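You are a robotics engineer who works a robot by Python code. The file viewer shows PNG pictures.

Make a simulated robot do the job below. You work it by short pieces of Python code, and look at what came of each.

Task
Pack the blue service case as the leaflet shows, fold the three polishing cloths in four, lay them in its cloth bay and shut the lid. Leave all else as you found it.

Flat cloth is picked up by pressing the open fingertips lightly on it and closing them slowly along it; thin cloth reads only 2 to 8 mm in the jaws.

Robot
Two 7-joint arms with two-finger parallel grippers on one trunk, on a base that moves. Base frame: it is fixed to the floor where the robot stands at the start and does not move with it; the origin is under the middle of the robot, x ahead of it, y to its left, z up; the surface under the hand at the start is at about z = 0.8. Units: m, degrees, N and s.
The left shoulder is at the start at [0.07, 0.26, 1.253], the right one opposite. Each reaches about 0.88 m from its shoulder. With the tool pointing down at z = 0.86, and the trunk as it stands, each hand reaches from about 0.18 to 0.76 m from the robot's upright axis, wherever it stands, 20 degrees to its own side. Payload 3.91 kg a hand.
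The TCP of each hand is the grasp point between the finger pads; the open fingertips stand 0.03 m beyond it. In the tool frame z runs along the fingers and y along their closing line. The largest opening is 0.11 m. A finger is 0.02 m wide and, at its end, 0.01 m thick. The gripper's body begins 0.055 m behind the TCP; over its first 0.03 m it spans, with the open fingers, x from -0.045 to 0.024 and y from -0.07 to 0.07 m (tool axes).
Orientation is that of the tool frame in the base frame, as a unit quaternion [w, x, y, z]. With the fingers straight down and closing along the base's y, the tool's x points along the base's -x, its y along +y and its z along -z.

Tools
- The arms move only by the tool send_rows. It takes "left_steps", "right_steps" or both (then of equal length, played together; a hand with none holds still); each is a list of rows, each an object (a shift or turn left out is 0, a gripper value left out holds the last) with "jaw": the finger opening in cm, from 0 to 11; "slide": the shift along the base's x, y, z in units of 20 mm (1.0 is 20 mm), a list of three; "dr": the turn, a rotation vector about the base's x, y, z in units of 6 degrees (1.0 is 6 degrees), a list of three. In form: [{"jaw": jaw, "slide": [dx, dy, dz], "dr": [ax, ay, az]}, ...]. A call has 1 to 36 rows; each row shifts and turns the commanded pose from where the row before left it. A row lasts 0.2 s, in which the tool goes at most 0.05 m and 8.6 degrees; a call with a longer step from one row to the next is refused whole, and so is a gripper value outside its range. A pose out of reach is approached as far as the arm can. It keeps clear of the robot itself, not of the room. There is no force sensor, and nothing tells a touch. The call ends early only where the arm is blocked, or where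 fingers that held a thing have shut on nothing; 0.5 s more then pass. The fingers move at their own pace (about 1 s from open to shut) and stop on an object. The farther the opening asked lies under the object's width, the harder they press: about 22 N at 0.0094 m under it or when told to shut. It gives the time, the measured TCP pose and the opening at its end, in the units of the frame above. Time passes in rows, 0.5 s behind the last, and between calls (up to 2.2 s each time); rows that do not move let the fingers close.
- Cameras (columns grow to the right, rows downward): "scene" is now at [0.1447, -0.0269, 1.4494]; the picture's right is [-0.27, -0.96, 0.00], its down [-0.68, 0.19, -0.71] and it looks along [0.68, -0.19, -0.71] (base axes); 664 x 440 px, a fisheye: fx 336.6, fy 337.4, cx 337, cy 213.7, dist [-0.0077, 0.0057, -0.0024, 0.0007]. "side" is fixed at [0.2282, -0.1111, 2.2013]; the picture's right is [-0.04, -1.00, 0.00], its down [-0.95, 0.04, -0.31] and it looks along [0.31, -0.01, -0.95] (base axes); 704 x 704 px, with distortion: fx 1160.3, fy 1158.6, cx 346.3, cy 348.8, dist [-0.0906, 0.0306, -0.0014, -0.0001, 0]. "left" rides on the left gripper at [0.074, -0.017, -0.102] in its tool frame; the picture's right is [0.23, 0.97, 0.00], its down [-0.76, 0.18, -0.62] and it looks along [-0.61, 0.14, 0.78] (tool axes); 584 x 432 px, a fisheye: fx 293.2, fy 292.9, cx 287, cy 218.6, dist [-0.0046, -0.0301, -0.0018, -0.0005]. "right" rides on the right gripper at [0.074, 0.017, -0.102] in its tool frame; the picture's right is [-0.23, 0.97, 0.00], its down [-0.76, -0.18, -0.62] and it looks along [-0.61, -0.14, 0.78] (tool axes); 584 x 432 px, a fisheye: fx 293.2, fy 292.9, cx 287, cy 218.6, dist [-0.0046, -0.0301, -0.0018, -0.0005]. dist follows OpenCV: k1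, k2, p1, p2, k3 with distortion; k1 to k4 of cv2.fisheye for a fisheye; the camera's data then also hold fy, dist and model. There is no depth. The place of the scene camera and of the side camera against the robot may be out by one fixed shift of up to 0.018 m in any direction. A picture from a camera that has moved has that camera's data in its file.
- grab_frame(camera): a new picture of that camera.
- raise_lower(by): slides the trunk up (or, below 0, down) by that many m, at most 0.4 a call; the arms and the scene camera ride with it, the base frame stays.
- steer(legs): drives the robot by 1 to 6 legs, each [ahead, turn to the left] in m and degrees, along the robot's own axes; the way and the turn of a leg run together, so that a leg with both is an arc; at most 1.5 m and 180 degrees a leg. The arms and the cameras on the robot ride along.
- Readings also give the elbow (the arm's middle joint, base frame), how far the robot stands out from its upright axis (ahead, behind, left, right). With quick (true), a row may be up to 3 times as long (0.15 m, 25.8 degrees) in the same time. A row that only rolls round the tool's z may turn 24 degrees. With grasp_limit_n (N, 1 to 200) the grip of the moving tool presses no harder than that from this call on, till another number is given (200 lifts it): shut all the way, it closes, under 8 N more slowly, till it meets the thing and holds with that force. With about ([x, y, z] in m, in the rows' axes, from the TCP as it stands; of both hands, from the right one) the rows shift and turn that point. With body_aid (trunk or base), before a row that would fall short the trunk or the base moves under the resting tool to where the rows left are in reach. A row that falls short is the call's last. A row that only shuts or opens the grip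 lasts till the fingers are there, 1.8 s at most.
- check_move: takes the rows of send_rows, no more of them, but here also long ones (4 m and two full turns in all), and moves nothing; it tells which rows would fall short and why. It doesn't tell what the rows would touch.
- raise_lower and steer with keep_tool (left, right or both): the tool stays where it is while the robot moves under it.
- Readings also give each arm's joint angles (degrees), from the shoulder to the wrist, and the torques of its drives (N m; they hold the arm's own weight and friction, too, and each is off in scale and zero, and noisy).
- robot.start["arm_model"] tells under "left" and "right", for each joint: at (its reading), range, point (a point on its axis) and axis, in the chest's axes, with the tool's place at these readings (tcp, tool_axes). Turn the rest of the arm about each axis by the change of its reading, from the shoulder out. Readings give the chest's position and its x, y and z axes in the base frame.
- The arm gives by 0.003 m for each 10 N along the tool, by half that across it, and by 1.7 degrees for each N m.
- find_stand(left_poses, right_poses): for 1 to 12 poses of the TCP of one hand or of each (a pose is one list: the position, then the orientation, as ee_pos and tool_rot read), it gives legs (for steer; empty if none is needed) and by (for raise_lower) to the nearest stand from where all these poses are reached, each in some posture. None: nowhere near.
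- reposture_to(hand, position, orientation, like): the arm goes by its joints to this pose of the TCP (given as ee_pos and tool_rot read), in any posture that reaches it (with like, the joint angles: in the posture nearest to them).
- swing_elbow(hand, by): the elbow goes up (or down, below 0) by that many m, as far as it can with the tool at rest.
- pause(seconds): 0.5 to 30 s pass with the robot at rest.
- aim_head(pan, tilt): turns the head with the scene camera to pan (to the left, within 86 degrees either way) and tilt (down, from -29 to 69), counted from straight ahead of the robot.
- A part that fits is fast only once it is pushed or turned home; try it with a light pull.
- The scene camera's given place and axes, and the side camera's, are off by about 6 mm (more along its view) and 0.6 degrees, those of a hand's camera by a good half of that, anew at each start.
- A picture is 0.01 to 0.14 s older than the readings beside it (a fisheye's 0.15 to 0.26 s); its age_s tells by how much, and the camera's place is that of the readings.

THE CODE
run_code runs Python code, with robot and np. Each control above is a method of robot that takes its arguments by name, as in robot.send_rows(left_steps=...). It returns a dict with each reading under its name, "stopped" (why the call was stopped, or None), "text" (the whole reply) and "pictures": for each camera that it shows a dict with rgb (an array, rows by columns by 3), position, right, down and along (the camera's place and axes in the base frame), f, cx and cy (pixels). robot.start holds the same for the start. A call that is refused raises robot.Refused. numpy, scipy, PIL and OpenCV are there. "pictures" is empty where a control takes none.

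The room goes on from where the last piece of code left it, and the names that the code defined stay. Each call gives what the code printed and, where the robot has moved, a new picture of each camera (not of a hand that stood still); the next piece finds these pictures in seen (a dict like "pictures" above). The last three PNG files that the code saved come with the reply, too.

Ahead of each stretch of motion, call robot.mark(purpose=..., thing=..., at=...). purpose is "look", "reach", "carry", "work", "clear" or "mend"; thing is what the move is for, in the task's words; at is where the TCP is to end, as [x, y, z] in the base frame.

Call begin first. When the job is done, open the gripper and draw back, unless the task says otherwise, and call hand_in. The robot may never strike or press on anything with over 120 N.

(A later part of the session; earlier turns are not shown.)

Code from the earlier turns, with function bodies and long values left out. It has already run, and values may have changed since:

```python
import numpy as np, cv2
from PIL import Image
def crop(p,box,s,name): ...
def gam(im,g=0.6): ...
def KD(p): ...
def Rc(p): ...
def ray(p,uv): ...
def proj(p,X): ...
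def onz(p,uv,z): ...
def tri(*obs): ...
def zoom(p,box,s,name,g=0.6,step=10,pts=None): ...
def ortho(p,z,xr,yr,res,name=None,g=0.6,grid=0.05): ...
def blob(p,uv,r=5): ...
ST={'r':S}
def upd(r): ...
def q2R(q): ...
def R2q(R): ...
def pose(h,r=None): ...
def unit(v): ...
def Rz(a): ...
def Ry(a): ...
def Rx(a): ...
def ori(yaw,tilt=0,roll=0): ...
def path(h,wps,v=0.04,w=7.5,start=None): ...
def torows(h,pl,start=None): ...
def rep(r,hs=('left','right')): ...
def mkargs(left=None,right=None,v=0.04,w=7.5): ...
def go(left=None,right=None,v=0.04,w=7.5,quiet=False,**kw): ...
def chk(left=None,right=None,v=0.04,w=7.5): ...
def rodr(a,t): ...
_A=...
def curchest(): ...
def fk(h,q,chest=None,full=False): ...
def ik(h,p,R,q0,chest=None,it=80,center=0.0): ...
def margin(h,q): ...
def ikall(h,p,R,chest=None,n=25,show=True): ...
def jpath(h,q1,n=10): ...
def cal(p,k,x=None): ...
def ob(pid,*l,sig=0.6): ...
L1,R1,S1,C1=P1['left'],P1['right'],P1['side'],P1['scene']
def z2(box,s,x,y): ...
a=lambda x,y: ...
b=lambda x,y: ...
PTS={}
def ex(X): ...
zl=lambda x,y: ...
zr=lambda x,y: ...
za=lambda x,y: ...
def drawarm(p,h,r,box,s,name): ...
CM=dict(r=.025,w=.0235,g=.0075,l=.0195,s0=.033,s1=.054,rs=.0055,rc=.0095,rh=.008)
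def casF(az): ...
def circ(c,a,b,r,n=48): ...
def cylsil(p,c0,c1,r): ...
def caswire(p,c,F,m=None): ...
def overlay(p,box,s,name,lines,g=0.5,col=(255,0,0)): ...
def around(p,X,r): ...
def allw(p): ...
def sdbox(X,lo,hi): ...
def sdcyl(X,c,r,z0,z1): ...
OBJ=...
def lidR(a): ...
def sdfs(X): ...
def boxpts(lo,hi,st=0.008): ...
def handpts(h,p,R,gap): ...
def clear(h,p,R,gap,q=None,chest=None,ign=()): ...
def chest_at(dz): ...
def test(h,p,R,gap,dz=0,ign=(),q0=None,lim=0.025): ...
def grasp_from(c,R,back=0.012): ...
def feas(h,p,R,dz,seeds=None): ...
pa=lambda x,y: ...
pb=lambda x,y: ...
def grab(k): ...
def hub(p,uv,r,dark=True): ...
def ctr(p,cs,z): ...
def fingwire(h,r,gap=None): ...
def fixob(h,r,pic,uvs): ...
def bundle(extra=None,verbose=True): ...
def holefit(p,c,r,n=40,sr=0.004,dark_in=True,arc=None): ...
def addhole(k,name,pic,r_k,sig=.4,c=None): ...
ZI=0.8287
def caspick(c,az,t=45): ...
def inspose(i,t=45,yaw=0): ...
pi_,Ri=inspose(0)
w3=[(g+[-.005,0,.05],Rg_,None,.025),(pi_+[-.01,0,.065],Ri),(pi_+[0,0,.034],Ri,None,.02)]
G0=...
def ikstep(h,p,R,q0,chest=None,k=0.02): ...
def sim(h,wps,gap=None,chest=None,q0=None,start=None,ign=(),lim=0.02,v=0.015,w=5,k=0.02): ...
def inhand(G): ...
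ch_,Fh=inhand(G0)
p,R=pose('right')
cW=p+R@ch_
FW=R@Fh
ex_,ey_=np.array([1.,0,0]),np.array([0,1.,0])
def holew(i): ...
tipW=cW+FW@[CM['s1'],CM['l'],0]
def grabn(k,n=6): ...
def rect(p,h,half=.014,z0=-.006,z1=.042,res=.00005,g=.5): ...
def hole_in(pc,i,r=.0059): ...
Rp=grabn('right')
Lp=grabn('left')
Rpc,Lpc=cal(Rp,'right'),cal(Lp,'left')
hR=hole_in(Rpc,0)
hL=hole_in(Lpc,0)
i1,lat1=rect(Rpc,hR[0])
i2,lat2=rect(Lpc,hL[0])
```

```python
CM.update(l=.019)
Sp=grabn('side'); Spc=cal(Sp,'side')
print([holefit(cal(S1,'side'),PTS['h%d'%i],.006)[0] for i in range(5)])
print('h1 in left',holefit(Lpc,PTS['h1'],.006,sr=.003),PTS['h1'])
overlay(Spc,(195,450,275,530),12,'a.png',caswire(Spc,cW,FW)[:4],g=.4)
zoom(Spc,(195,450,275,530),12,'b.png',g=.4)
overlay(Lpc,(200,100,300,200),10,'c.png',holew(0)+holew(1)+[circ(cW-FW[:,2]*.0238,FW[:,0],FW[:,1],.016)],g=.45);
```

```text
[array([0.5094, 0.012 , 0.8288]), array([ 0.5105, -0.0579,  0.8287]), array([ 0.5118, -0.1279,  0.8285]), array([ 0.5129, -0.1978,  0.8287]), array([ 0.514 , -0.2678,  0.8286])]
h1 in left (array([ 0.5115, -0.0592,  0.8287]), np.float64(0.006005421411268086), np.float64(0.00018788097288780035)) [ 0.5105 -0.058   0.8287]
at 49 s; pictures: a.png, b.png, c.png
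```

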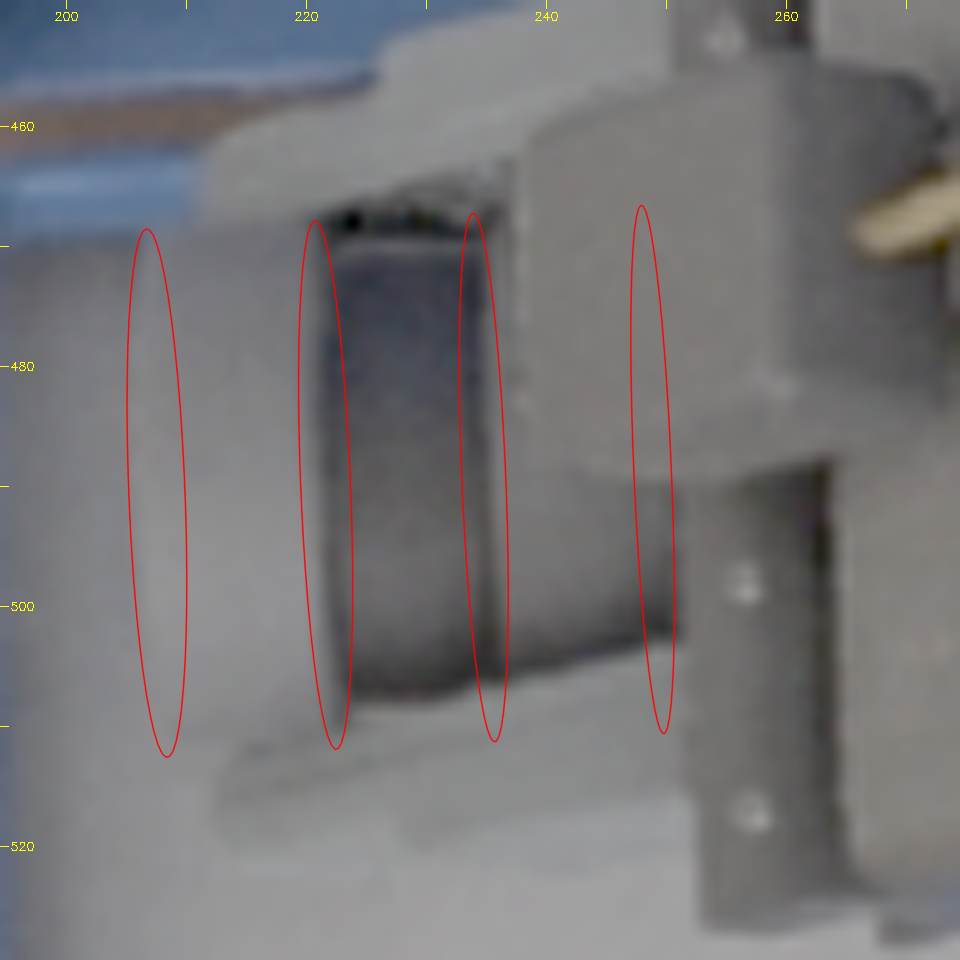

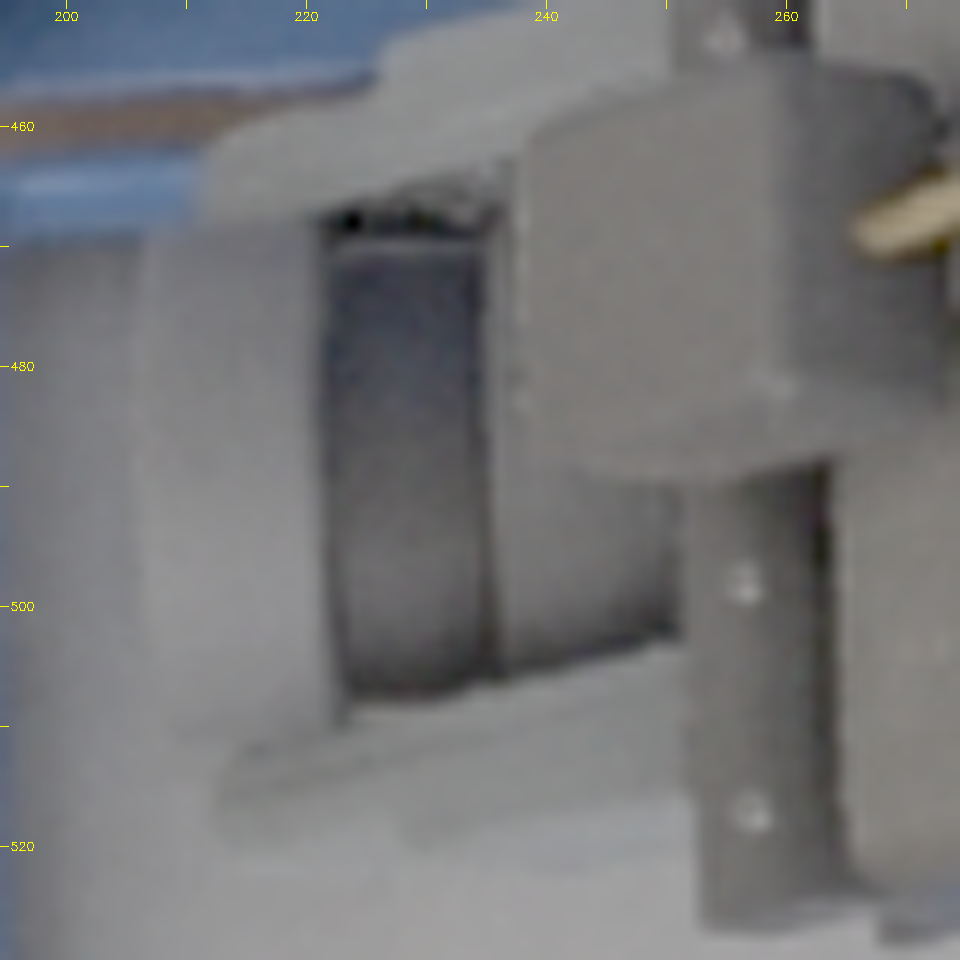

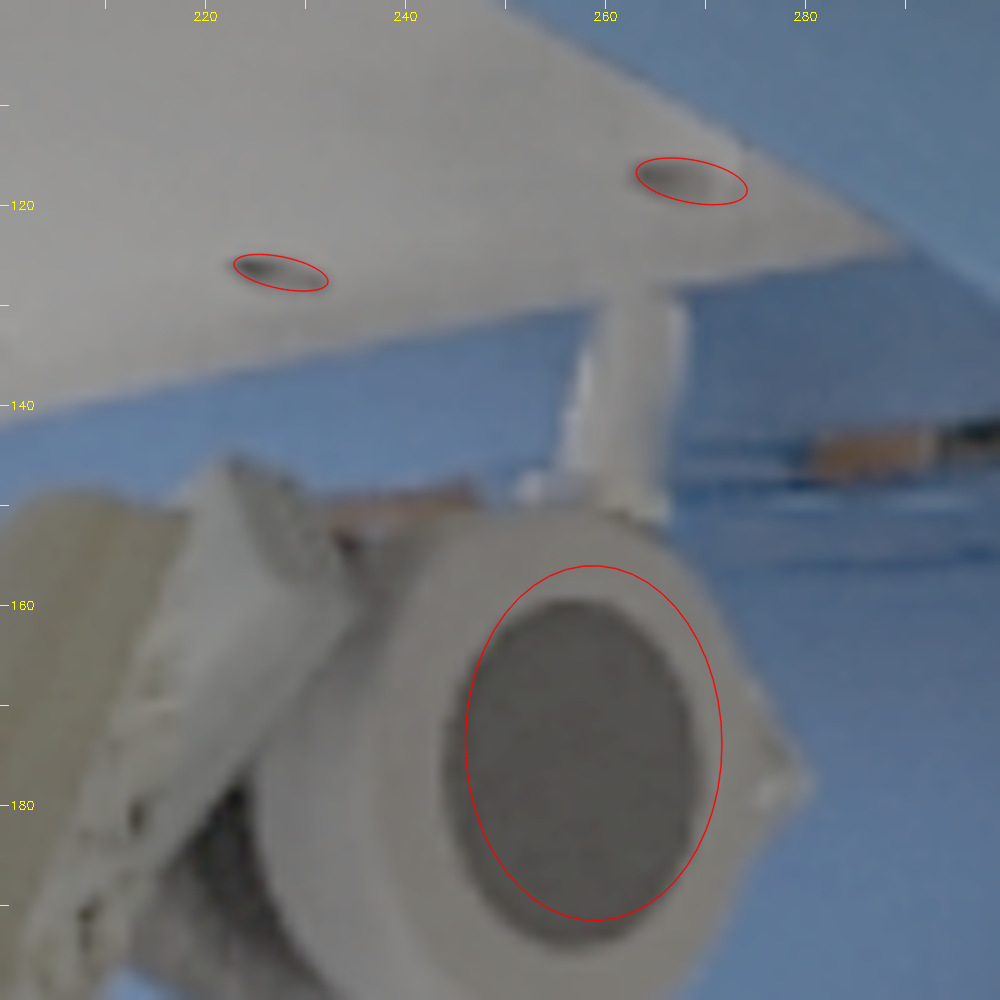

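```python
def rel(h,d,n=1,jaw=None,dr=None,quiet=False,hold=0,**kw):
    row={'slide':[float(x)/0.02/n for x in d]}
    if dr is not None: row['dr']=[float(x)/6/n for x in dr]
    if jaw is not None: row['jaw']=jaw
    r=upd(robot.send_rows(**{h+'_steps':[row]*n+[{'slide':[0,0,0]}]*hold},**kw))
    if not quiet or r['stopped']: rep(r,[h])
    return r
pb4=pose('right')[0]
r=rel('right',[-.0004,.0027,-.010],2); print(pose('right')[0]-pb4)
def look(i,left=True,name='a.png',z1=.036):
    Rp=grabn('right',4); Rpc=cal(Rp,'right'); out=[]
    h=HR.get(i,PTS['h%d'%i]); i1,lat1=rect(Rpc,h,z1=z1); out.append(i1); print('lat R',lat1)
    if left:
        Lpc=cal(grabn('left',4),'left'); i2,lat2=rect(Lpc,HL.get(i,PTS['h%d'%i]),z1=z1); out.append(i2); print('lat L',lat2)
    Image.fromarray(np.hstack(out)).save(name); return Rpc
HR={0:hR[0]}; HL={0:hL[0]+lat2*.0003}
Rpc=look(0)
```

```text
right [0.4908 0.0066 0.8944] z [-0.006  0.708 -0.707] y [-1.    -0.014 -0.006] gap 0.049 q [50.8, 20.3, -80.4, 78.8, -42.9, -1.6, 39.1] elbow [0.357, -0.363, 1.146]
t 49.4 chest [0.0002, 0.0001, 1.3731]
[-0.0002  0.0031 -0.0098]
lat R [ 0.9673 -0.2536  0.    ]
lat L [-0.7313 -0.6821  0.    ]
at 49 s; pictures: scene, right, side, a.png
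```

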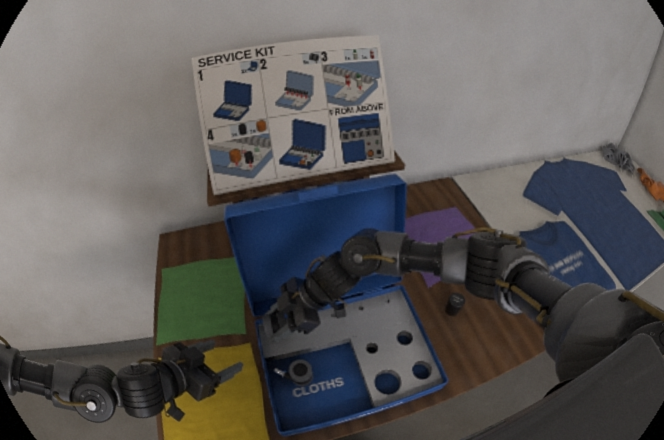

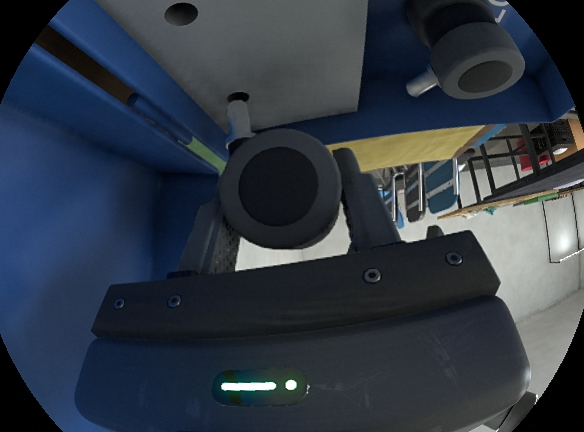

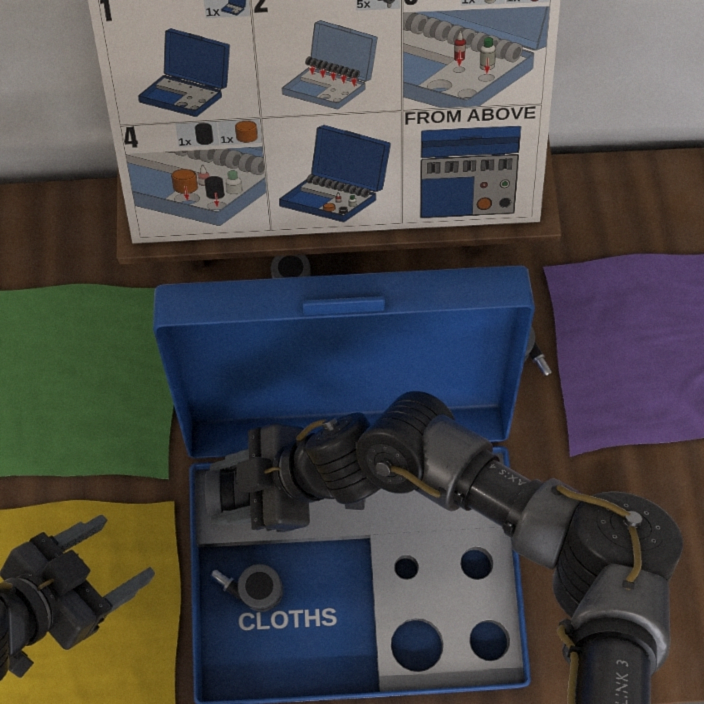

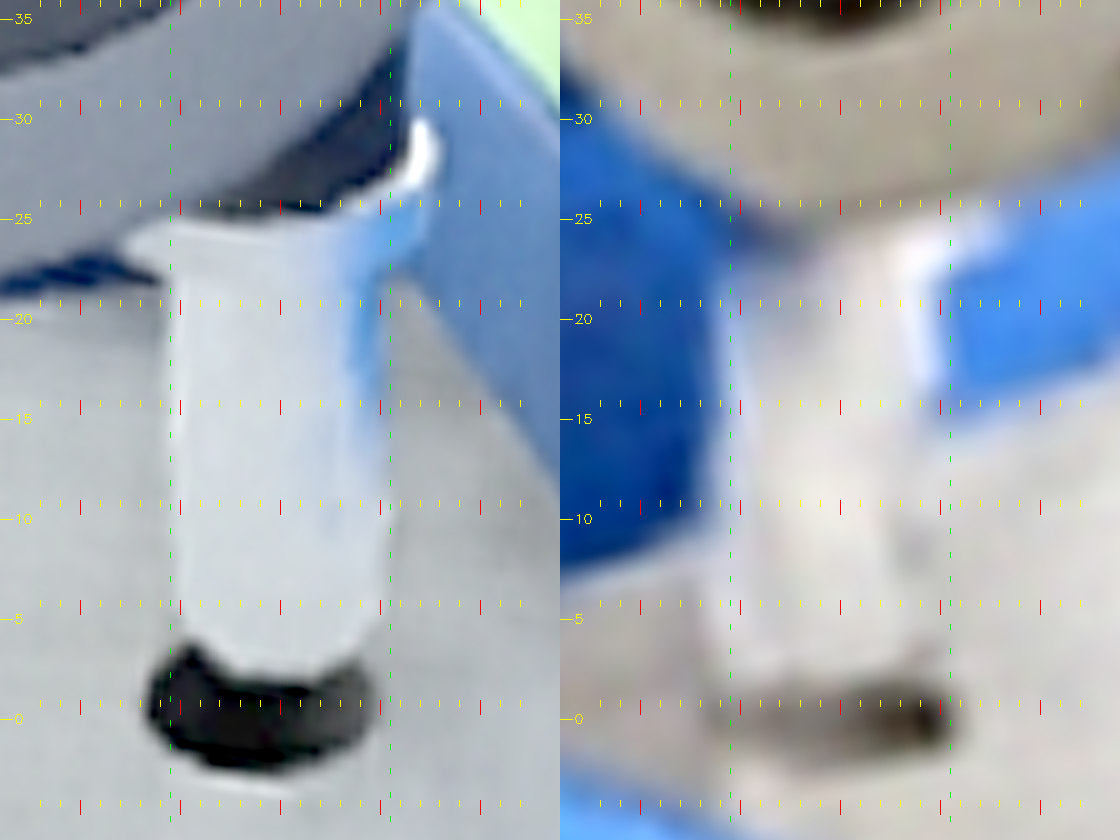

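```python
robot.mark(purpose='work',thing='caster 1 of 5 into its hole',at=(pose('right')[0]+[-.001,0,-.027]).tolist())
pb4=pose('right')[0]; tq0=np.array(ST['r']['right_joint torques'])
rows=[{'slide':[-.0009/.02,.0001/.02,-.002/.02]}]+[{'slide':[0,0,-.004/.02]}]*4
r=upd(robot.send_rows(right_steps=rows)); rep(r,['right']); print(pose('right')[0]-pb4, np.array(r['right_joint torques'])-tq0)
Rpc=look(0)
```

```text
right [0.4897 0.0067 0.8767] z [-0.007  0.707 -0.707] y [-1.    -0.015 -0.005] gap 0.049 q [49.6, 19.4, -81.0, 75.8, -41.6, -0.6, 36.9] elbow [0.353, -0.357, 1.139]
t 50.9 chest [0.0003, 0.0001, 1.3731]
[-0.0011  0.0001 -0.0177] [-0.41 -0.58 -0.3   0.15  0.04  0.14 -0.07]
lat R [ 0.965  -0.2621  0.    ]
lat L [-0.7316 -0.6817  0.    ]
at 51 s; pictures: scene, right, side, a.png
```

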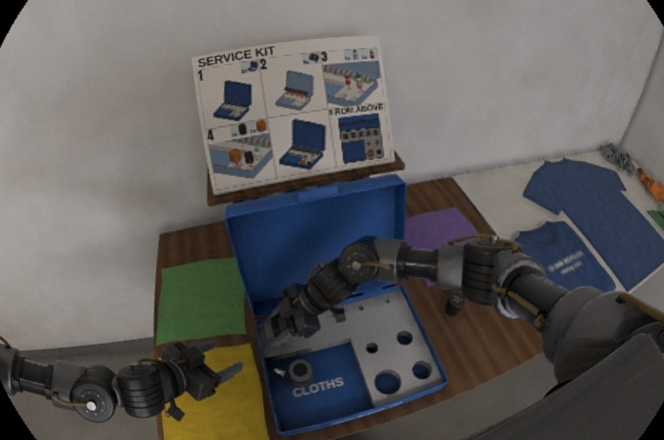

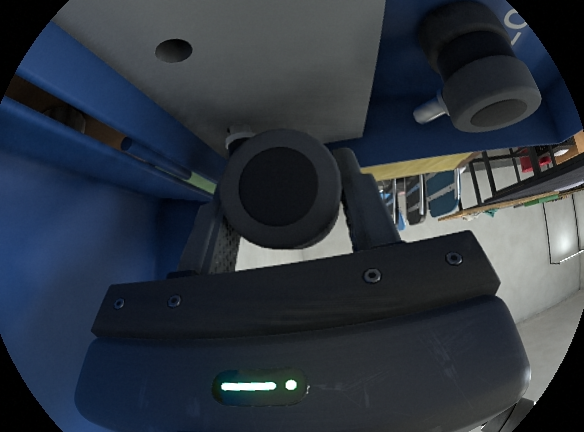

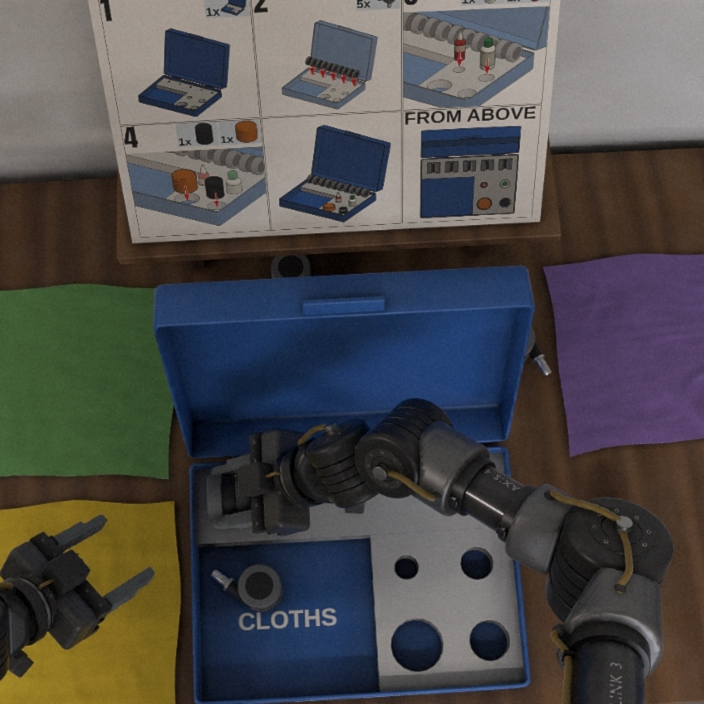

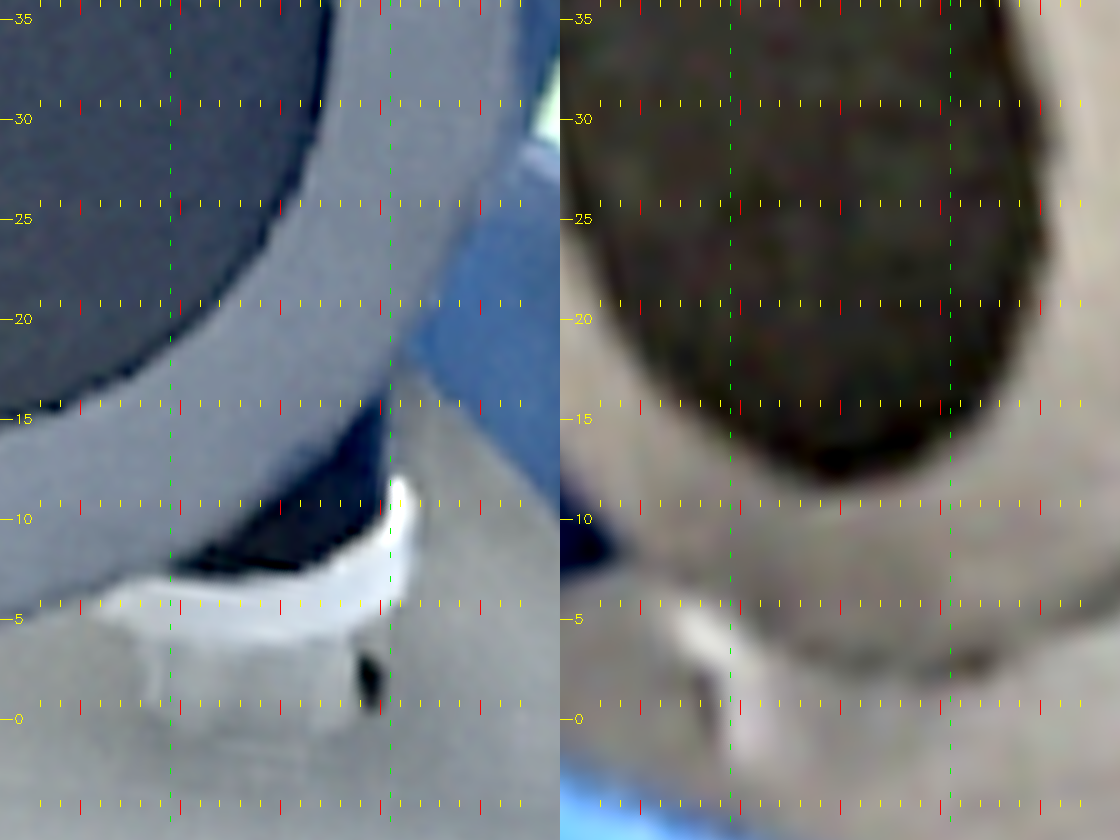

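```python
def force(h,tq0,r=None):
    r=r or ST['r']; p,R,pts,ax=fk(h,r[h+'_joint angles'],None,True)
    J=np.cross(ax,p-pts); d=np.array(r[h+'_joint torques'])-tq0
    return np.linalg.lstsq(J,d,rcond=None)[0].round(1)   # force the hand exerts
tq0=np.array(ST['r']['right_joint torques']); pb4=pose('right')[0]
r=rel('right',[0,0,-.009],3); print(pose('right')[0]-pb4,force('right',tq0))
Rpc=look(0)
```

```text
right [0.4902 0.0065 0.871 ] z [-0.004  0.71  -0.704] y [-1.    -0.015 -0.009] gap 0.049 q [49.2, 19.0, -81.2, 74.4, -40.9, 0.1, 35.7] elbow [0.352, -0.354, 1.137]
t 51.8 chest [-0.001, -0.0002, 1.3733]
[ 0.0005 -0.0002 -0.0057] [ 0.  -1.6 -5.5]
lat R [ 0.9663 -0.2576  0.    ]
lat L [-0.7298 -0.6837  0.    ]
at 52 s; pictures: scene, right, side, a.png
```

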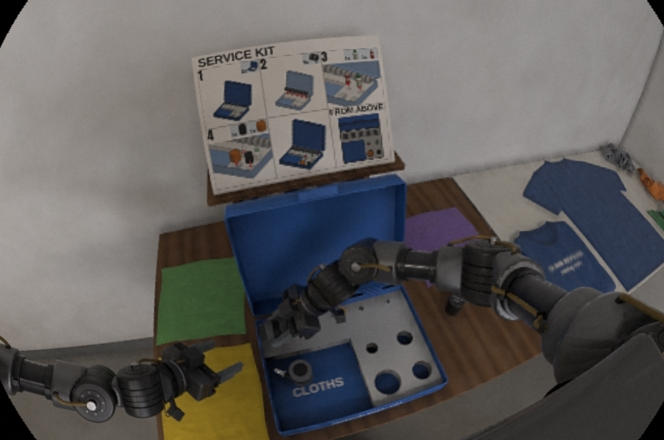

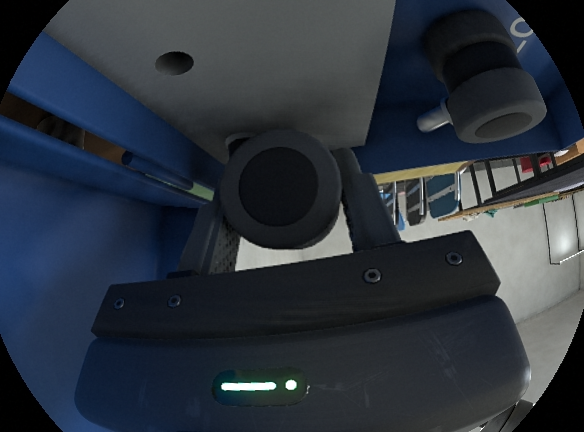

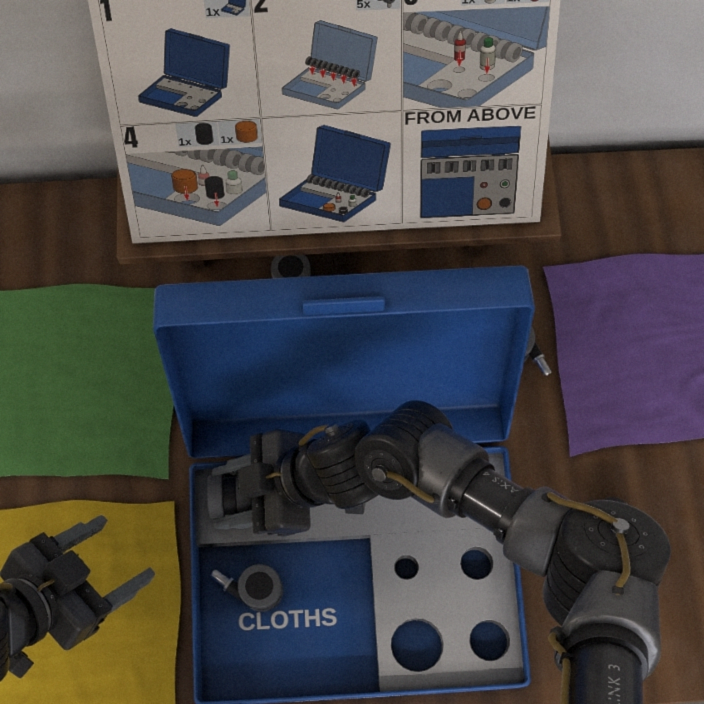

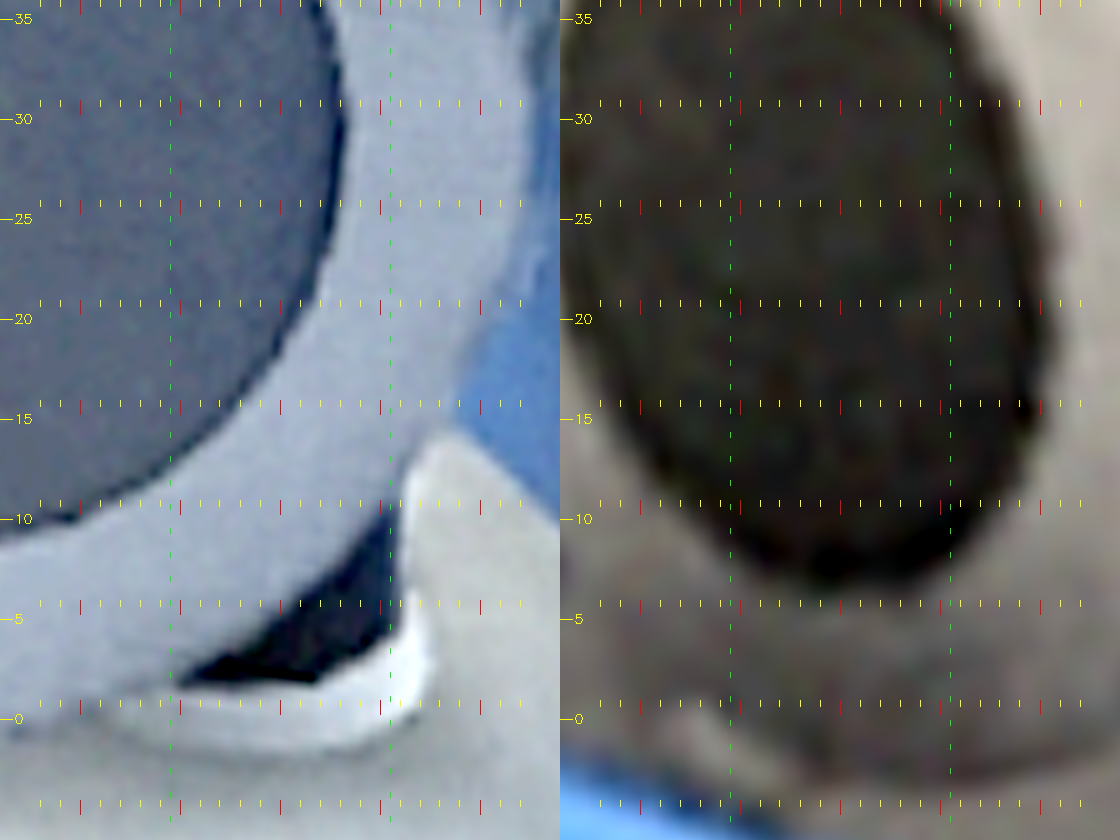

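```python
r=rel('right',[0,0,-.006],2); print(pose('right')[0]-pb4,force('right',tq0))
Rpc=look(0)
```

```text
right [0.4902 0.0065 0.8707] z [-0.004  0.714 -0.7  ] y [-1.    -0.015 -0.009] gap 0.0493 q [49.1, 18.8, -81.2, 73.7, -40.8, 0.8, 35.3] elbow [0.351, -0.353, 1.136]
t 52.4 chest [-0.0025, -0.0003, 1.3734]
[ 0.0005 -0.0002 -0.006 ] [  3.    1.3 -19. ]
lat R [ 0.9669 -0.2553  0.    ]
lat L [-0.7277 -0.6859  0.    ]
at 52 s; pictures: scene, side, a.png
```

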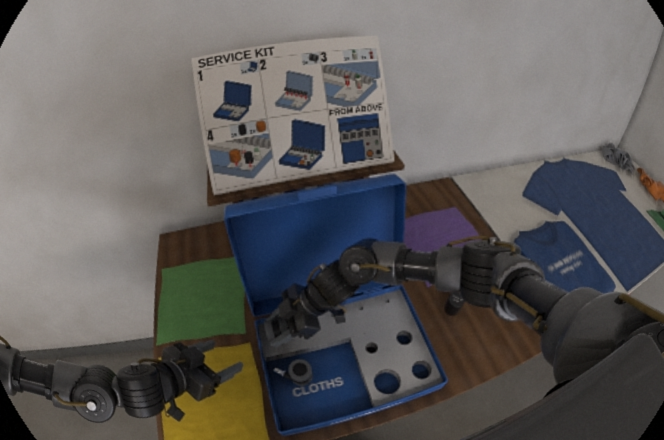

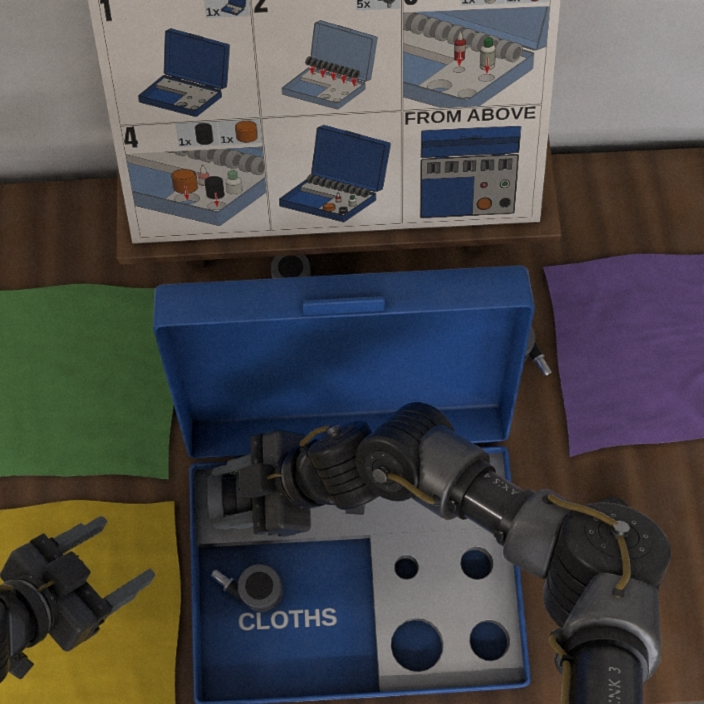

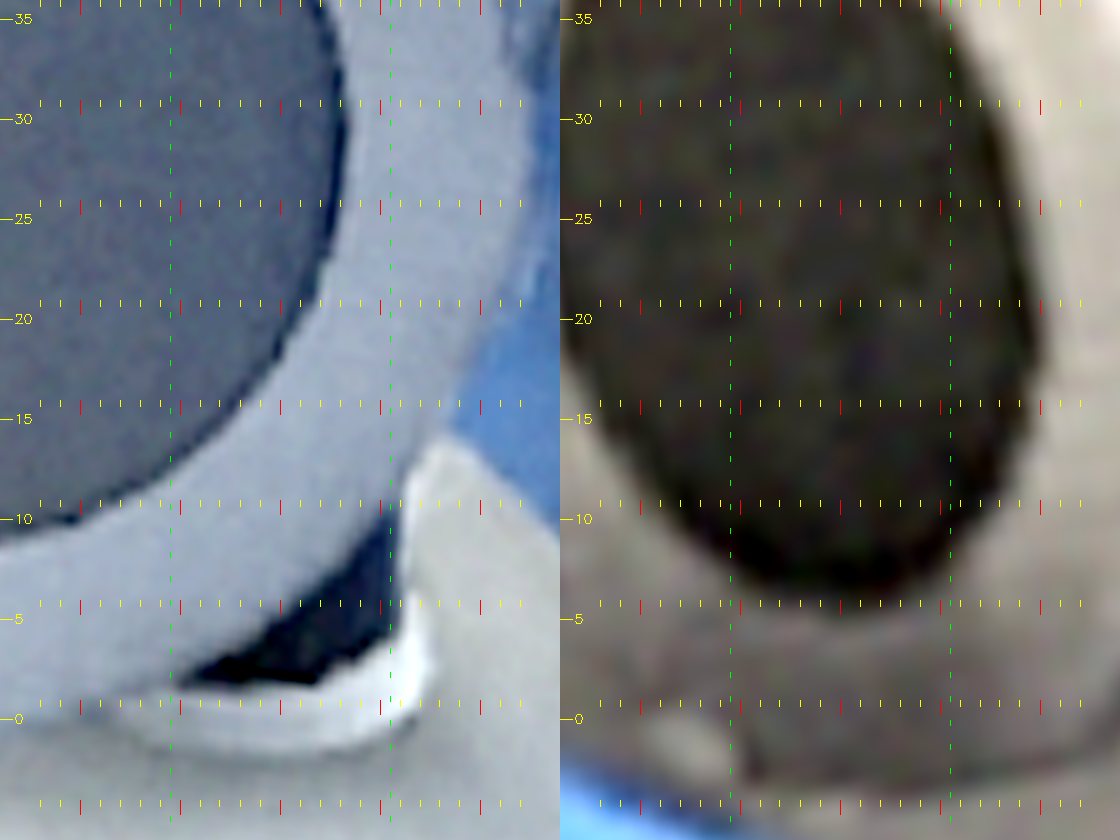

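```python
r=rel('right',[0,0,.012],3); print(pose('right')[0]-pb4,force('right',tq0))
Rpc=look(0)
```

```text
right [0.4903 0.0063 0.8736] z [-0.01   0.708 -0.707] y [-1.    -0.014  0.   ] gap 0.049 q [49.5, 19.1, -80.9, 74.8, -41.8, -0.1, 36.5] elbow [0.353, -0.355, 1.138]
t 53.3 chest [0.0002, -0.0001, 1.373]
[ 0.0006 -0.0004 -0.0031] [ 0.2 -0.5  0.9]
lat R [ 0.9669 -0.2551  0.    ]
lat L [-0.731  -0.6824  0.    ]
at 53 s; pictures: scene, side, a.png
```

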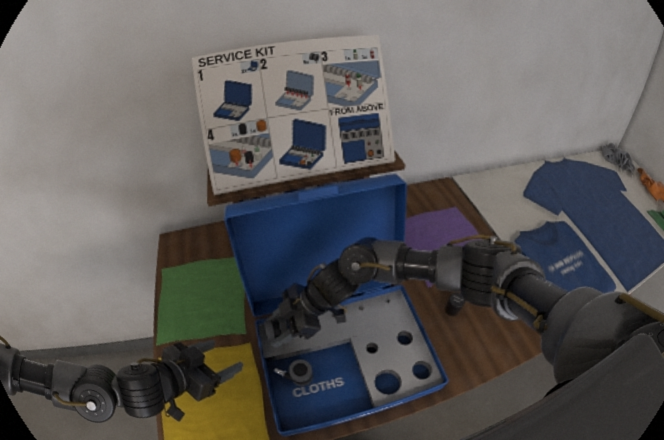

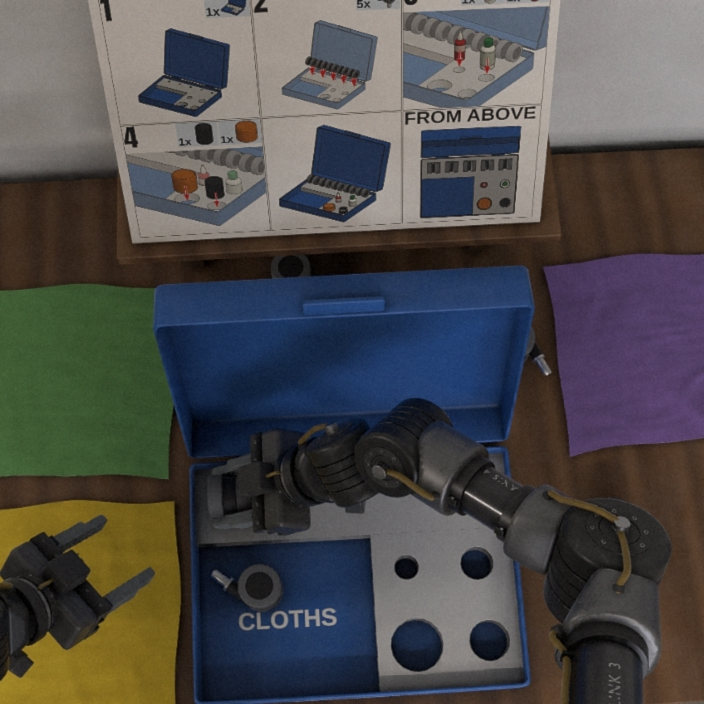

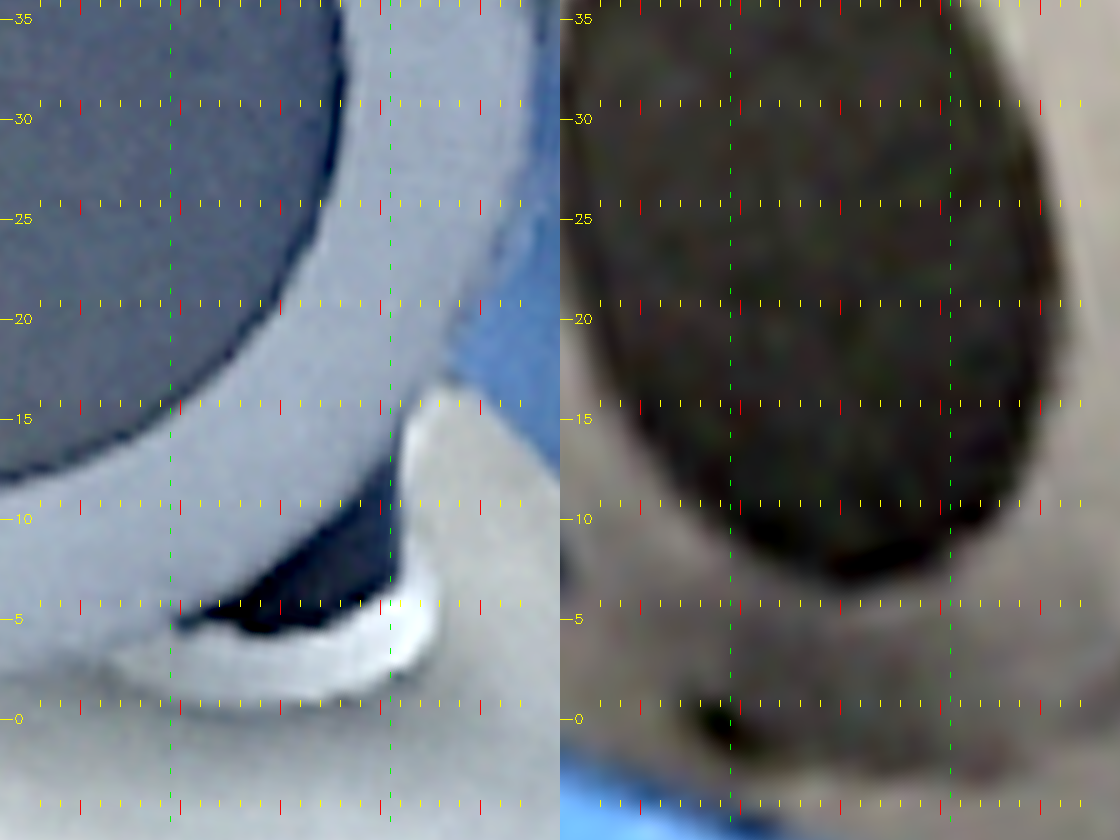

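```python
Rn=grabn('right',4); Rnc=cal(Rn,'right')
print('h1 px now',blob(Rn,(174,60),16),'before',blob(seen['right'],(174,60),16) if 'right' in seen else None)
print(holefit(Rnc,PTS['h1'],.006,sr=.004))
Sn=cal(grabn('side',4),'side')
for k in ('h4','pWax','pPnt'): print(k,holefit(Sn,PTS[k],{'h4':.006,'pWax':.029,'pPnt':.023}[k])[0]-holefit(cal(S1,'side'),PTS[k],{'h4':.006,'pWax':.029,'pPnt':.023}[k])[0])
zoom(Rn,(120,20,400,200),4,'a.png',g=.45); zoom(grabn('left',4),(120,40,340,200),5,'b.png',g=.45); zoom(Lp,(120,40,340,200),5,'c.png',g=.45);
```

```text
h1 px now [176.2719  60.7881] before [176.2291  60.8322]
(array([ 0.512 , -0.0542,  0.8287]), np.float64(0.006381391608114151), np.float64(5.370570878165991e-05))
h4 [0.0013 0.0022 0.    ]
pWax [-0.0001  0.      0.    ]
pPnt [0. 0. 0.]
at 53 s; pictures: a.png, b.png, c.png
```

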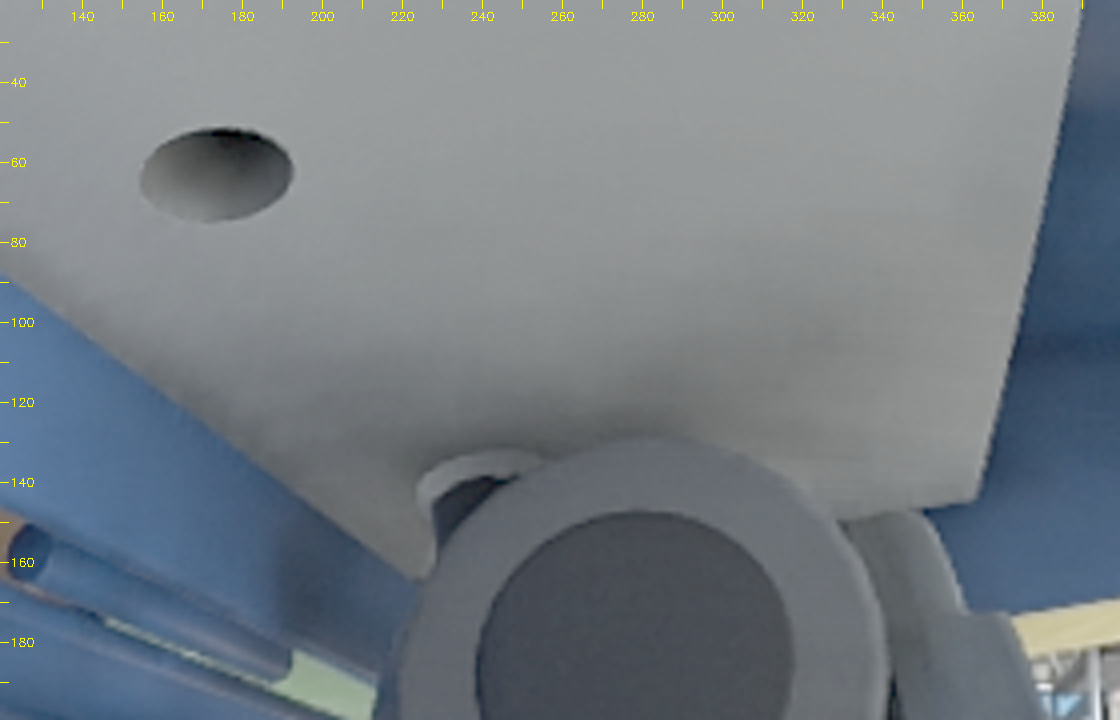

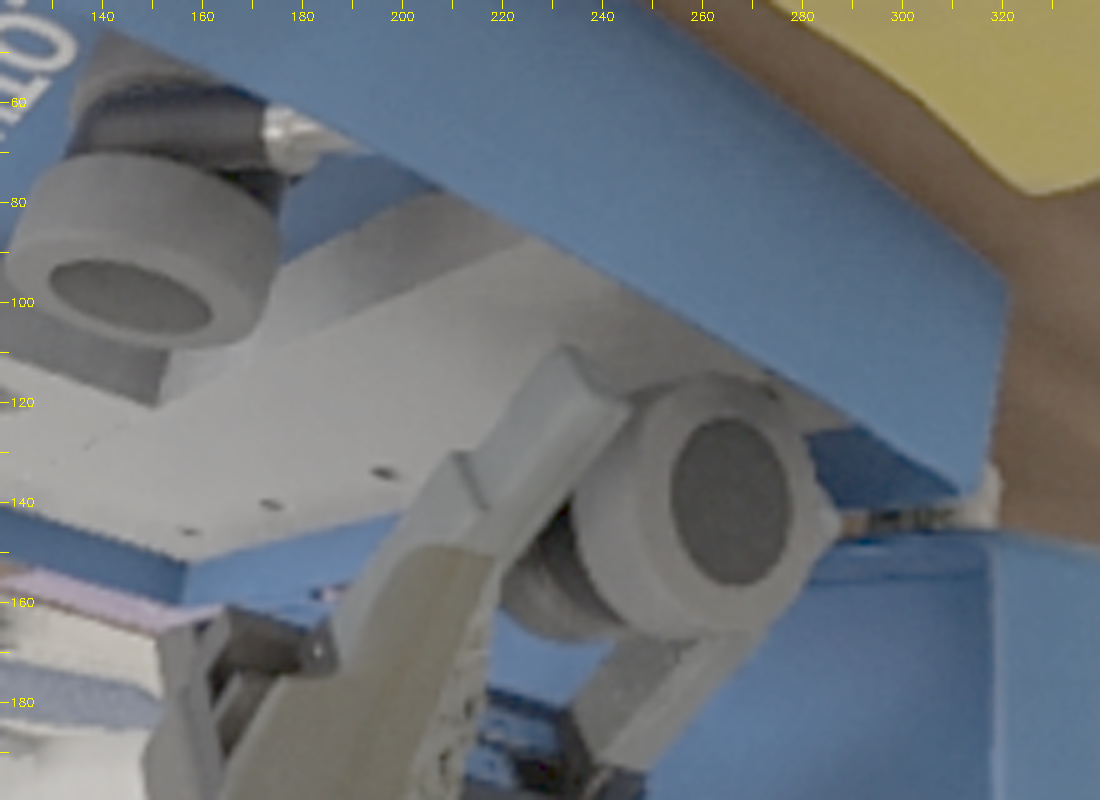

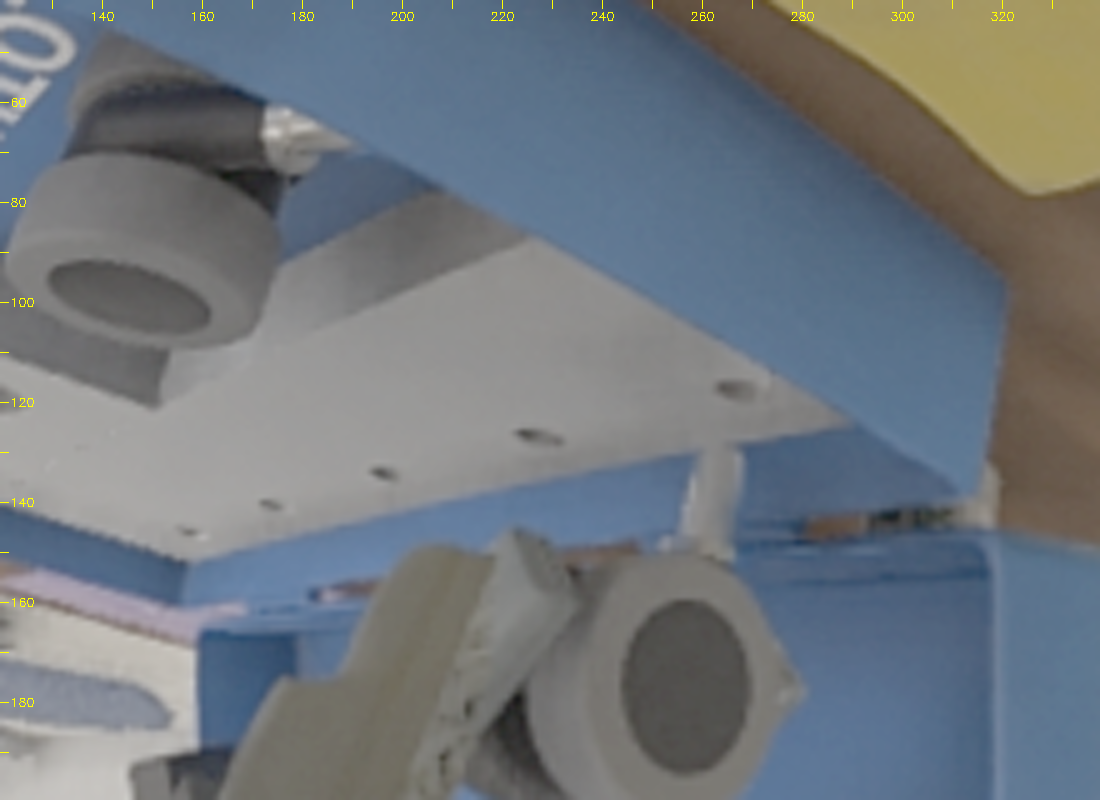

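```python
print(tq0,ST['r']['right_joint torques'])
r=rel('right',[0,0,.003],1); print(pose('right')[0]-pb4,force('right',tq0),r['right_joint torques'])
Rn=grabn('right',4); print('h1 px now',blob(Rn,(174,58),16))
Rpc=look(0)
```

```text
[20.06 -1.33  6.56  4.26  1.26  0.65 -0.11] [20.78, -1.28, 6.68, 4.19, 1.06, 0.68, -0.02]
right [0.4905 0.0065 0.8765] z [-0.012  0.707 -0.707] y [-1.    -0.016  0.001] gap 0.049 q [49.6, 19.2, -80.8, 75.3, -42.0, -0.3, 36.8] elbow [0.353, -0.356, 1.1391]
t 53.8 chest [0.0003, -0.0, 1.3731]
[ 0.0008 -0.0002 -0.0002] [-0.9 -2.4  1.5] [20.22, -0.23, 6.51, 4.26, 1.04, 0.64, -0.02]
h1 px now [176.6177  54.512 ]
lat R [ 0.9671 -0.2545  0.    ]
lat L [-0.7315 -0.6819  0.    ]
at 54 s; pictures: scene, side, a.png
```

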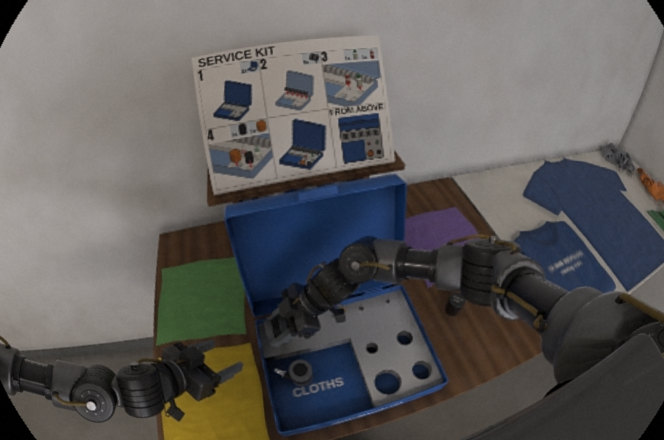

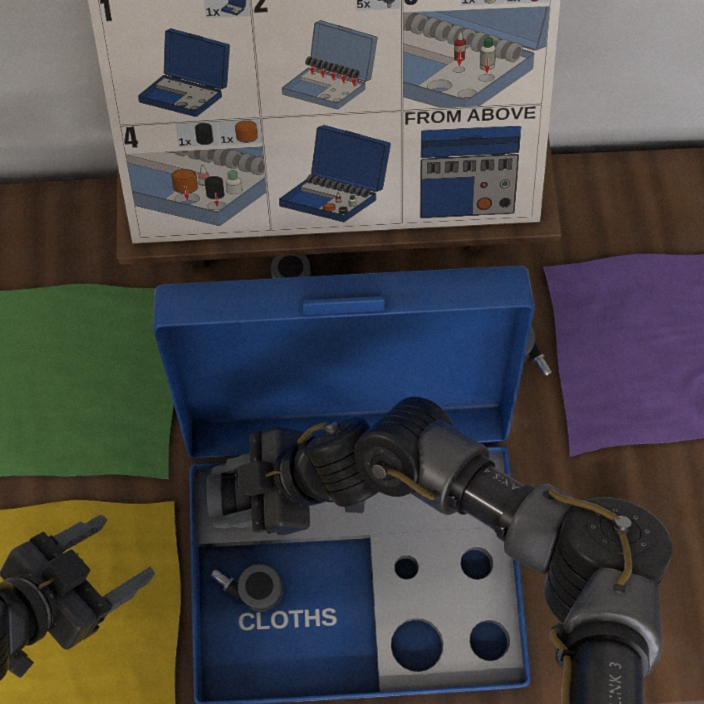

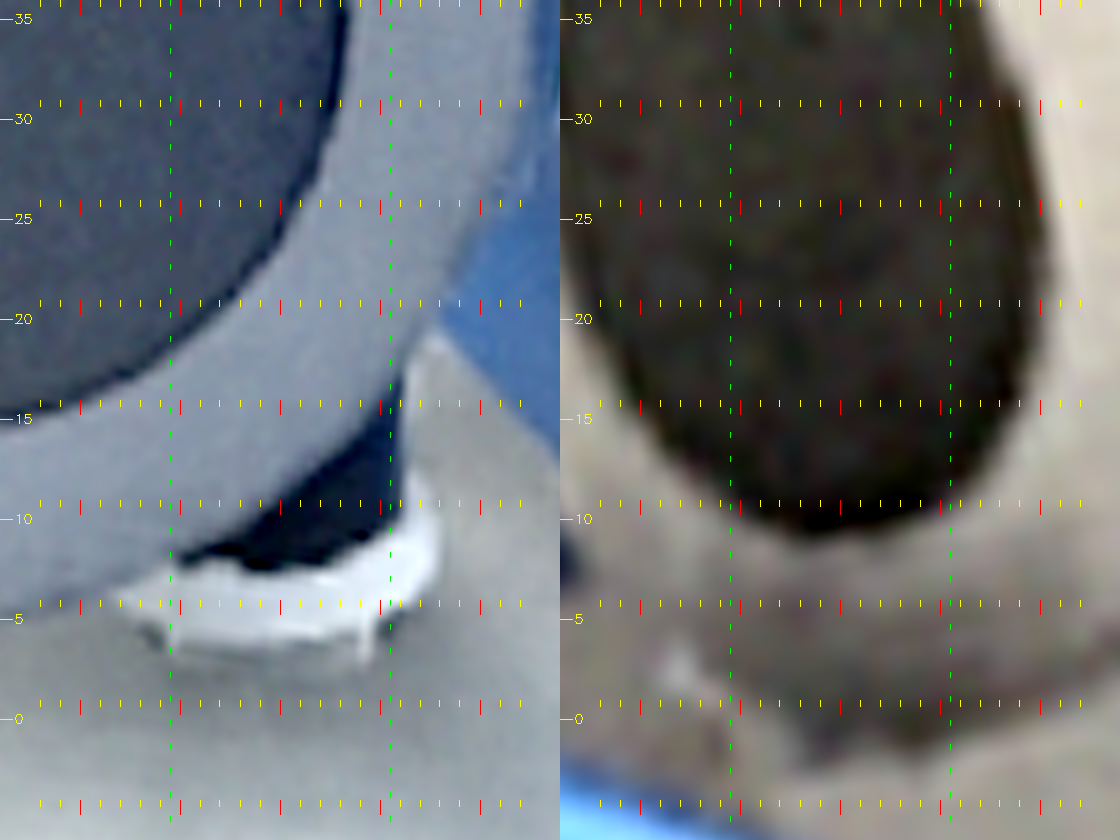

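```python
r=rel('right',[0,0,-.024],6); print(pose('right')[0]-pb4,force('right',tq0),r['right_joint torques'])
Rn=grabn('right',4); print('h1 px now',blob(Rn,(174,60),16))
Rpc=look(0); zoom(Rn,(120,20,400,260),4,'b.png',g=.45);
```

```text
right [0.4885 0.0076 0.8675] z [-0.007  0.721 -0.693] y [-1.    -0.017 -0.007] gap 0.0497 q [48.7, 18.4, -81.0, 72.4, -40.6, 1.7, 34.4] elbow [0.35, -0.351, 1.134]
t 55.3 chest [-0.0049, -0.0004, 1.3734]
[-0.0012  0.0009 -0.0092] [  6.5   0.7 -31.3] [10.13, 4.96, -1.48, -4.71, -0.8, -3.35, -0.05]
h1 px now [171.9636  67.847 ]
lat R [ 0.9639 -0.2661  0.    ]
lat L [-0.725  -0.6888  0.    ]
at 55 s; pictures: scene, right, left, side, a.png, b.png
```

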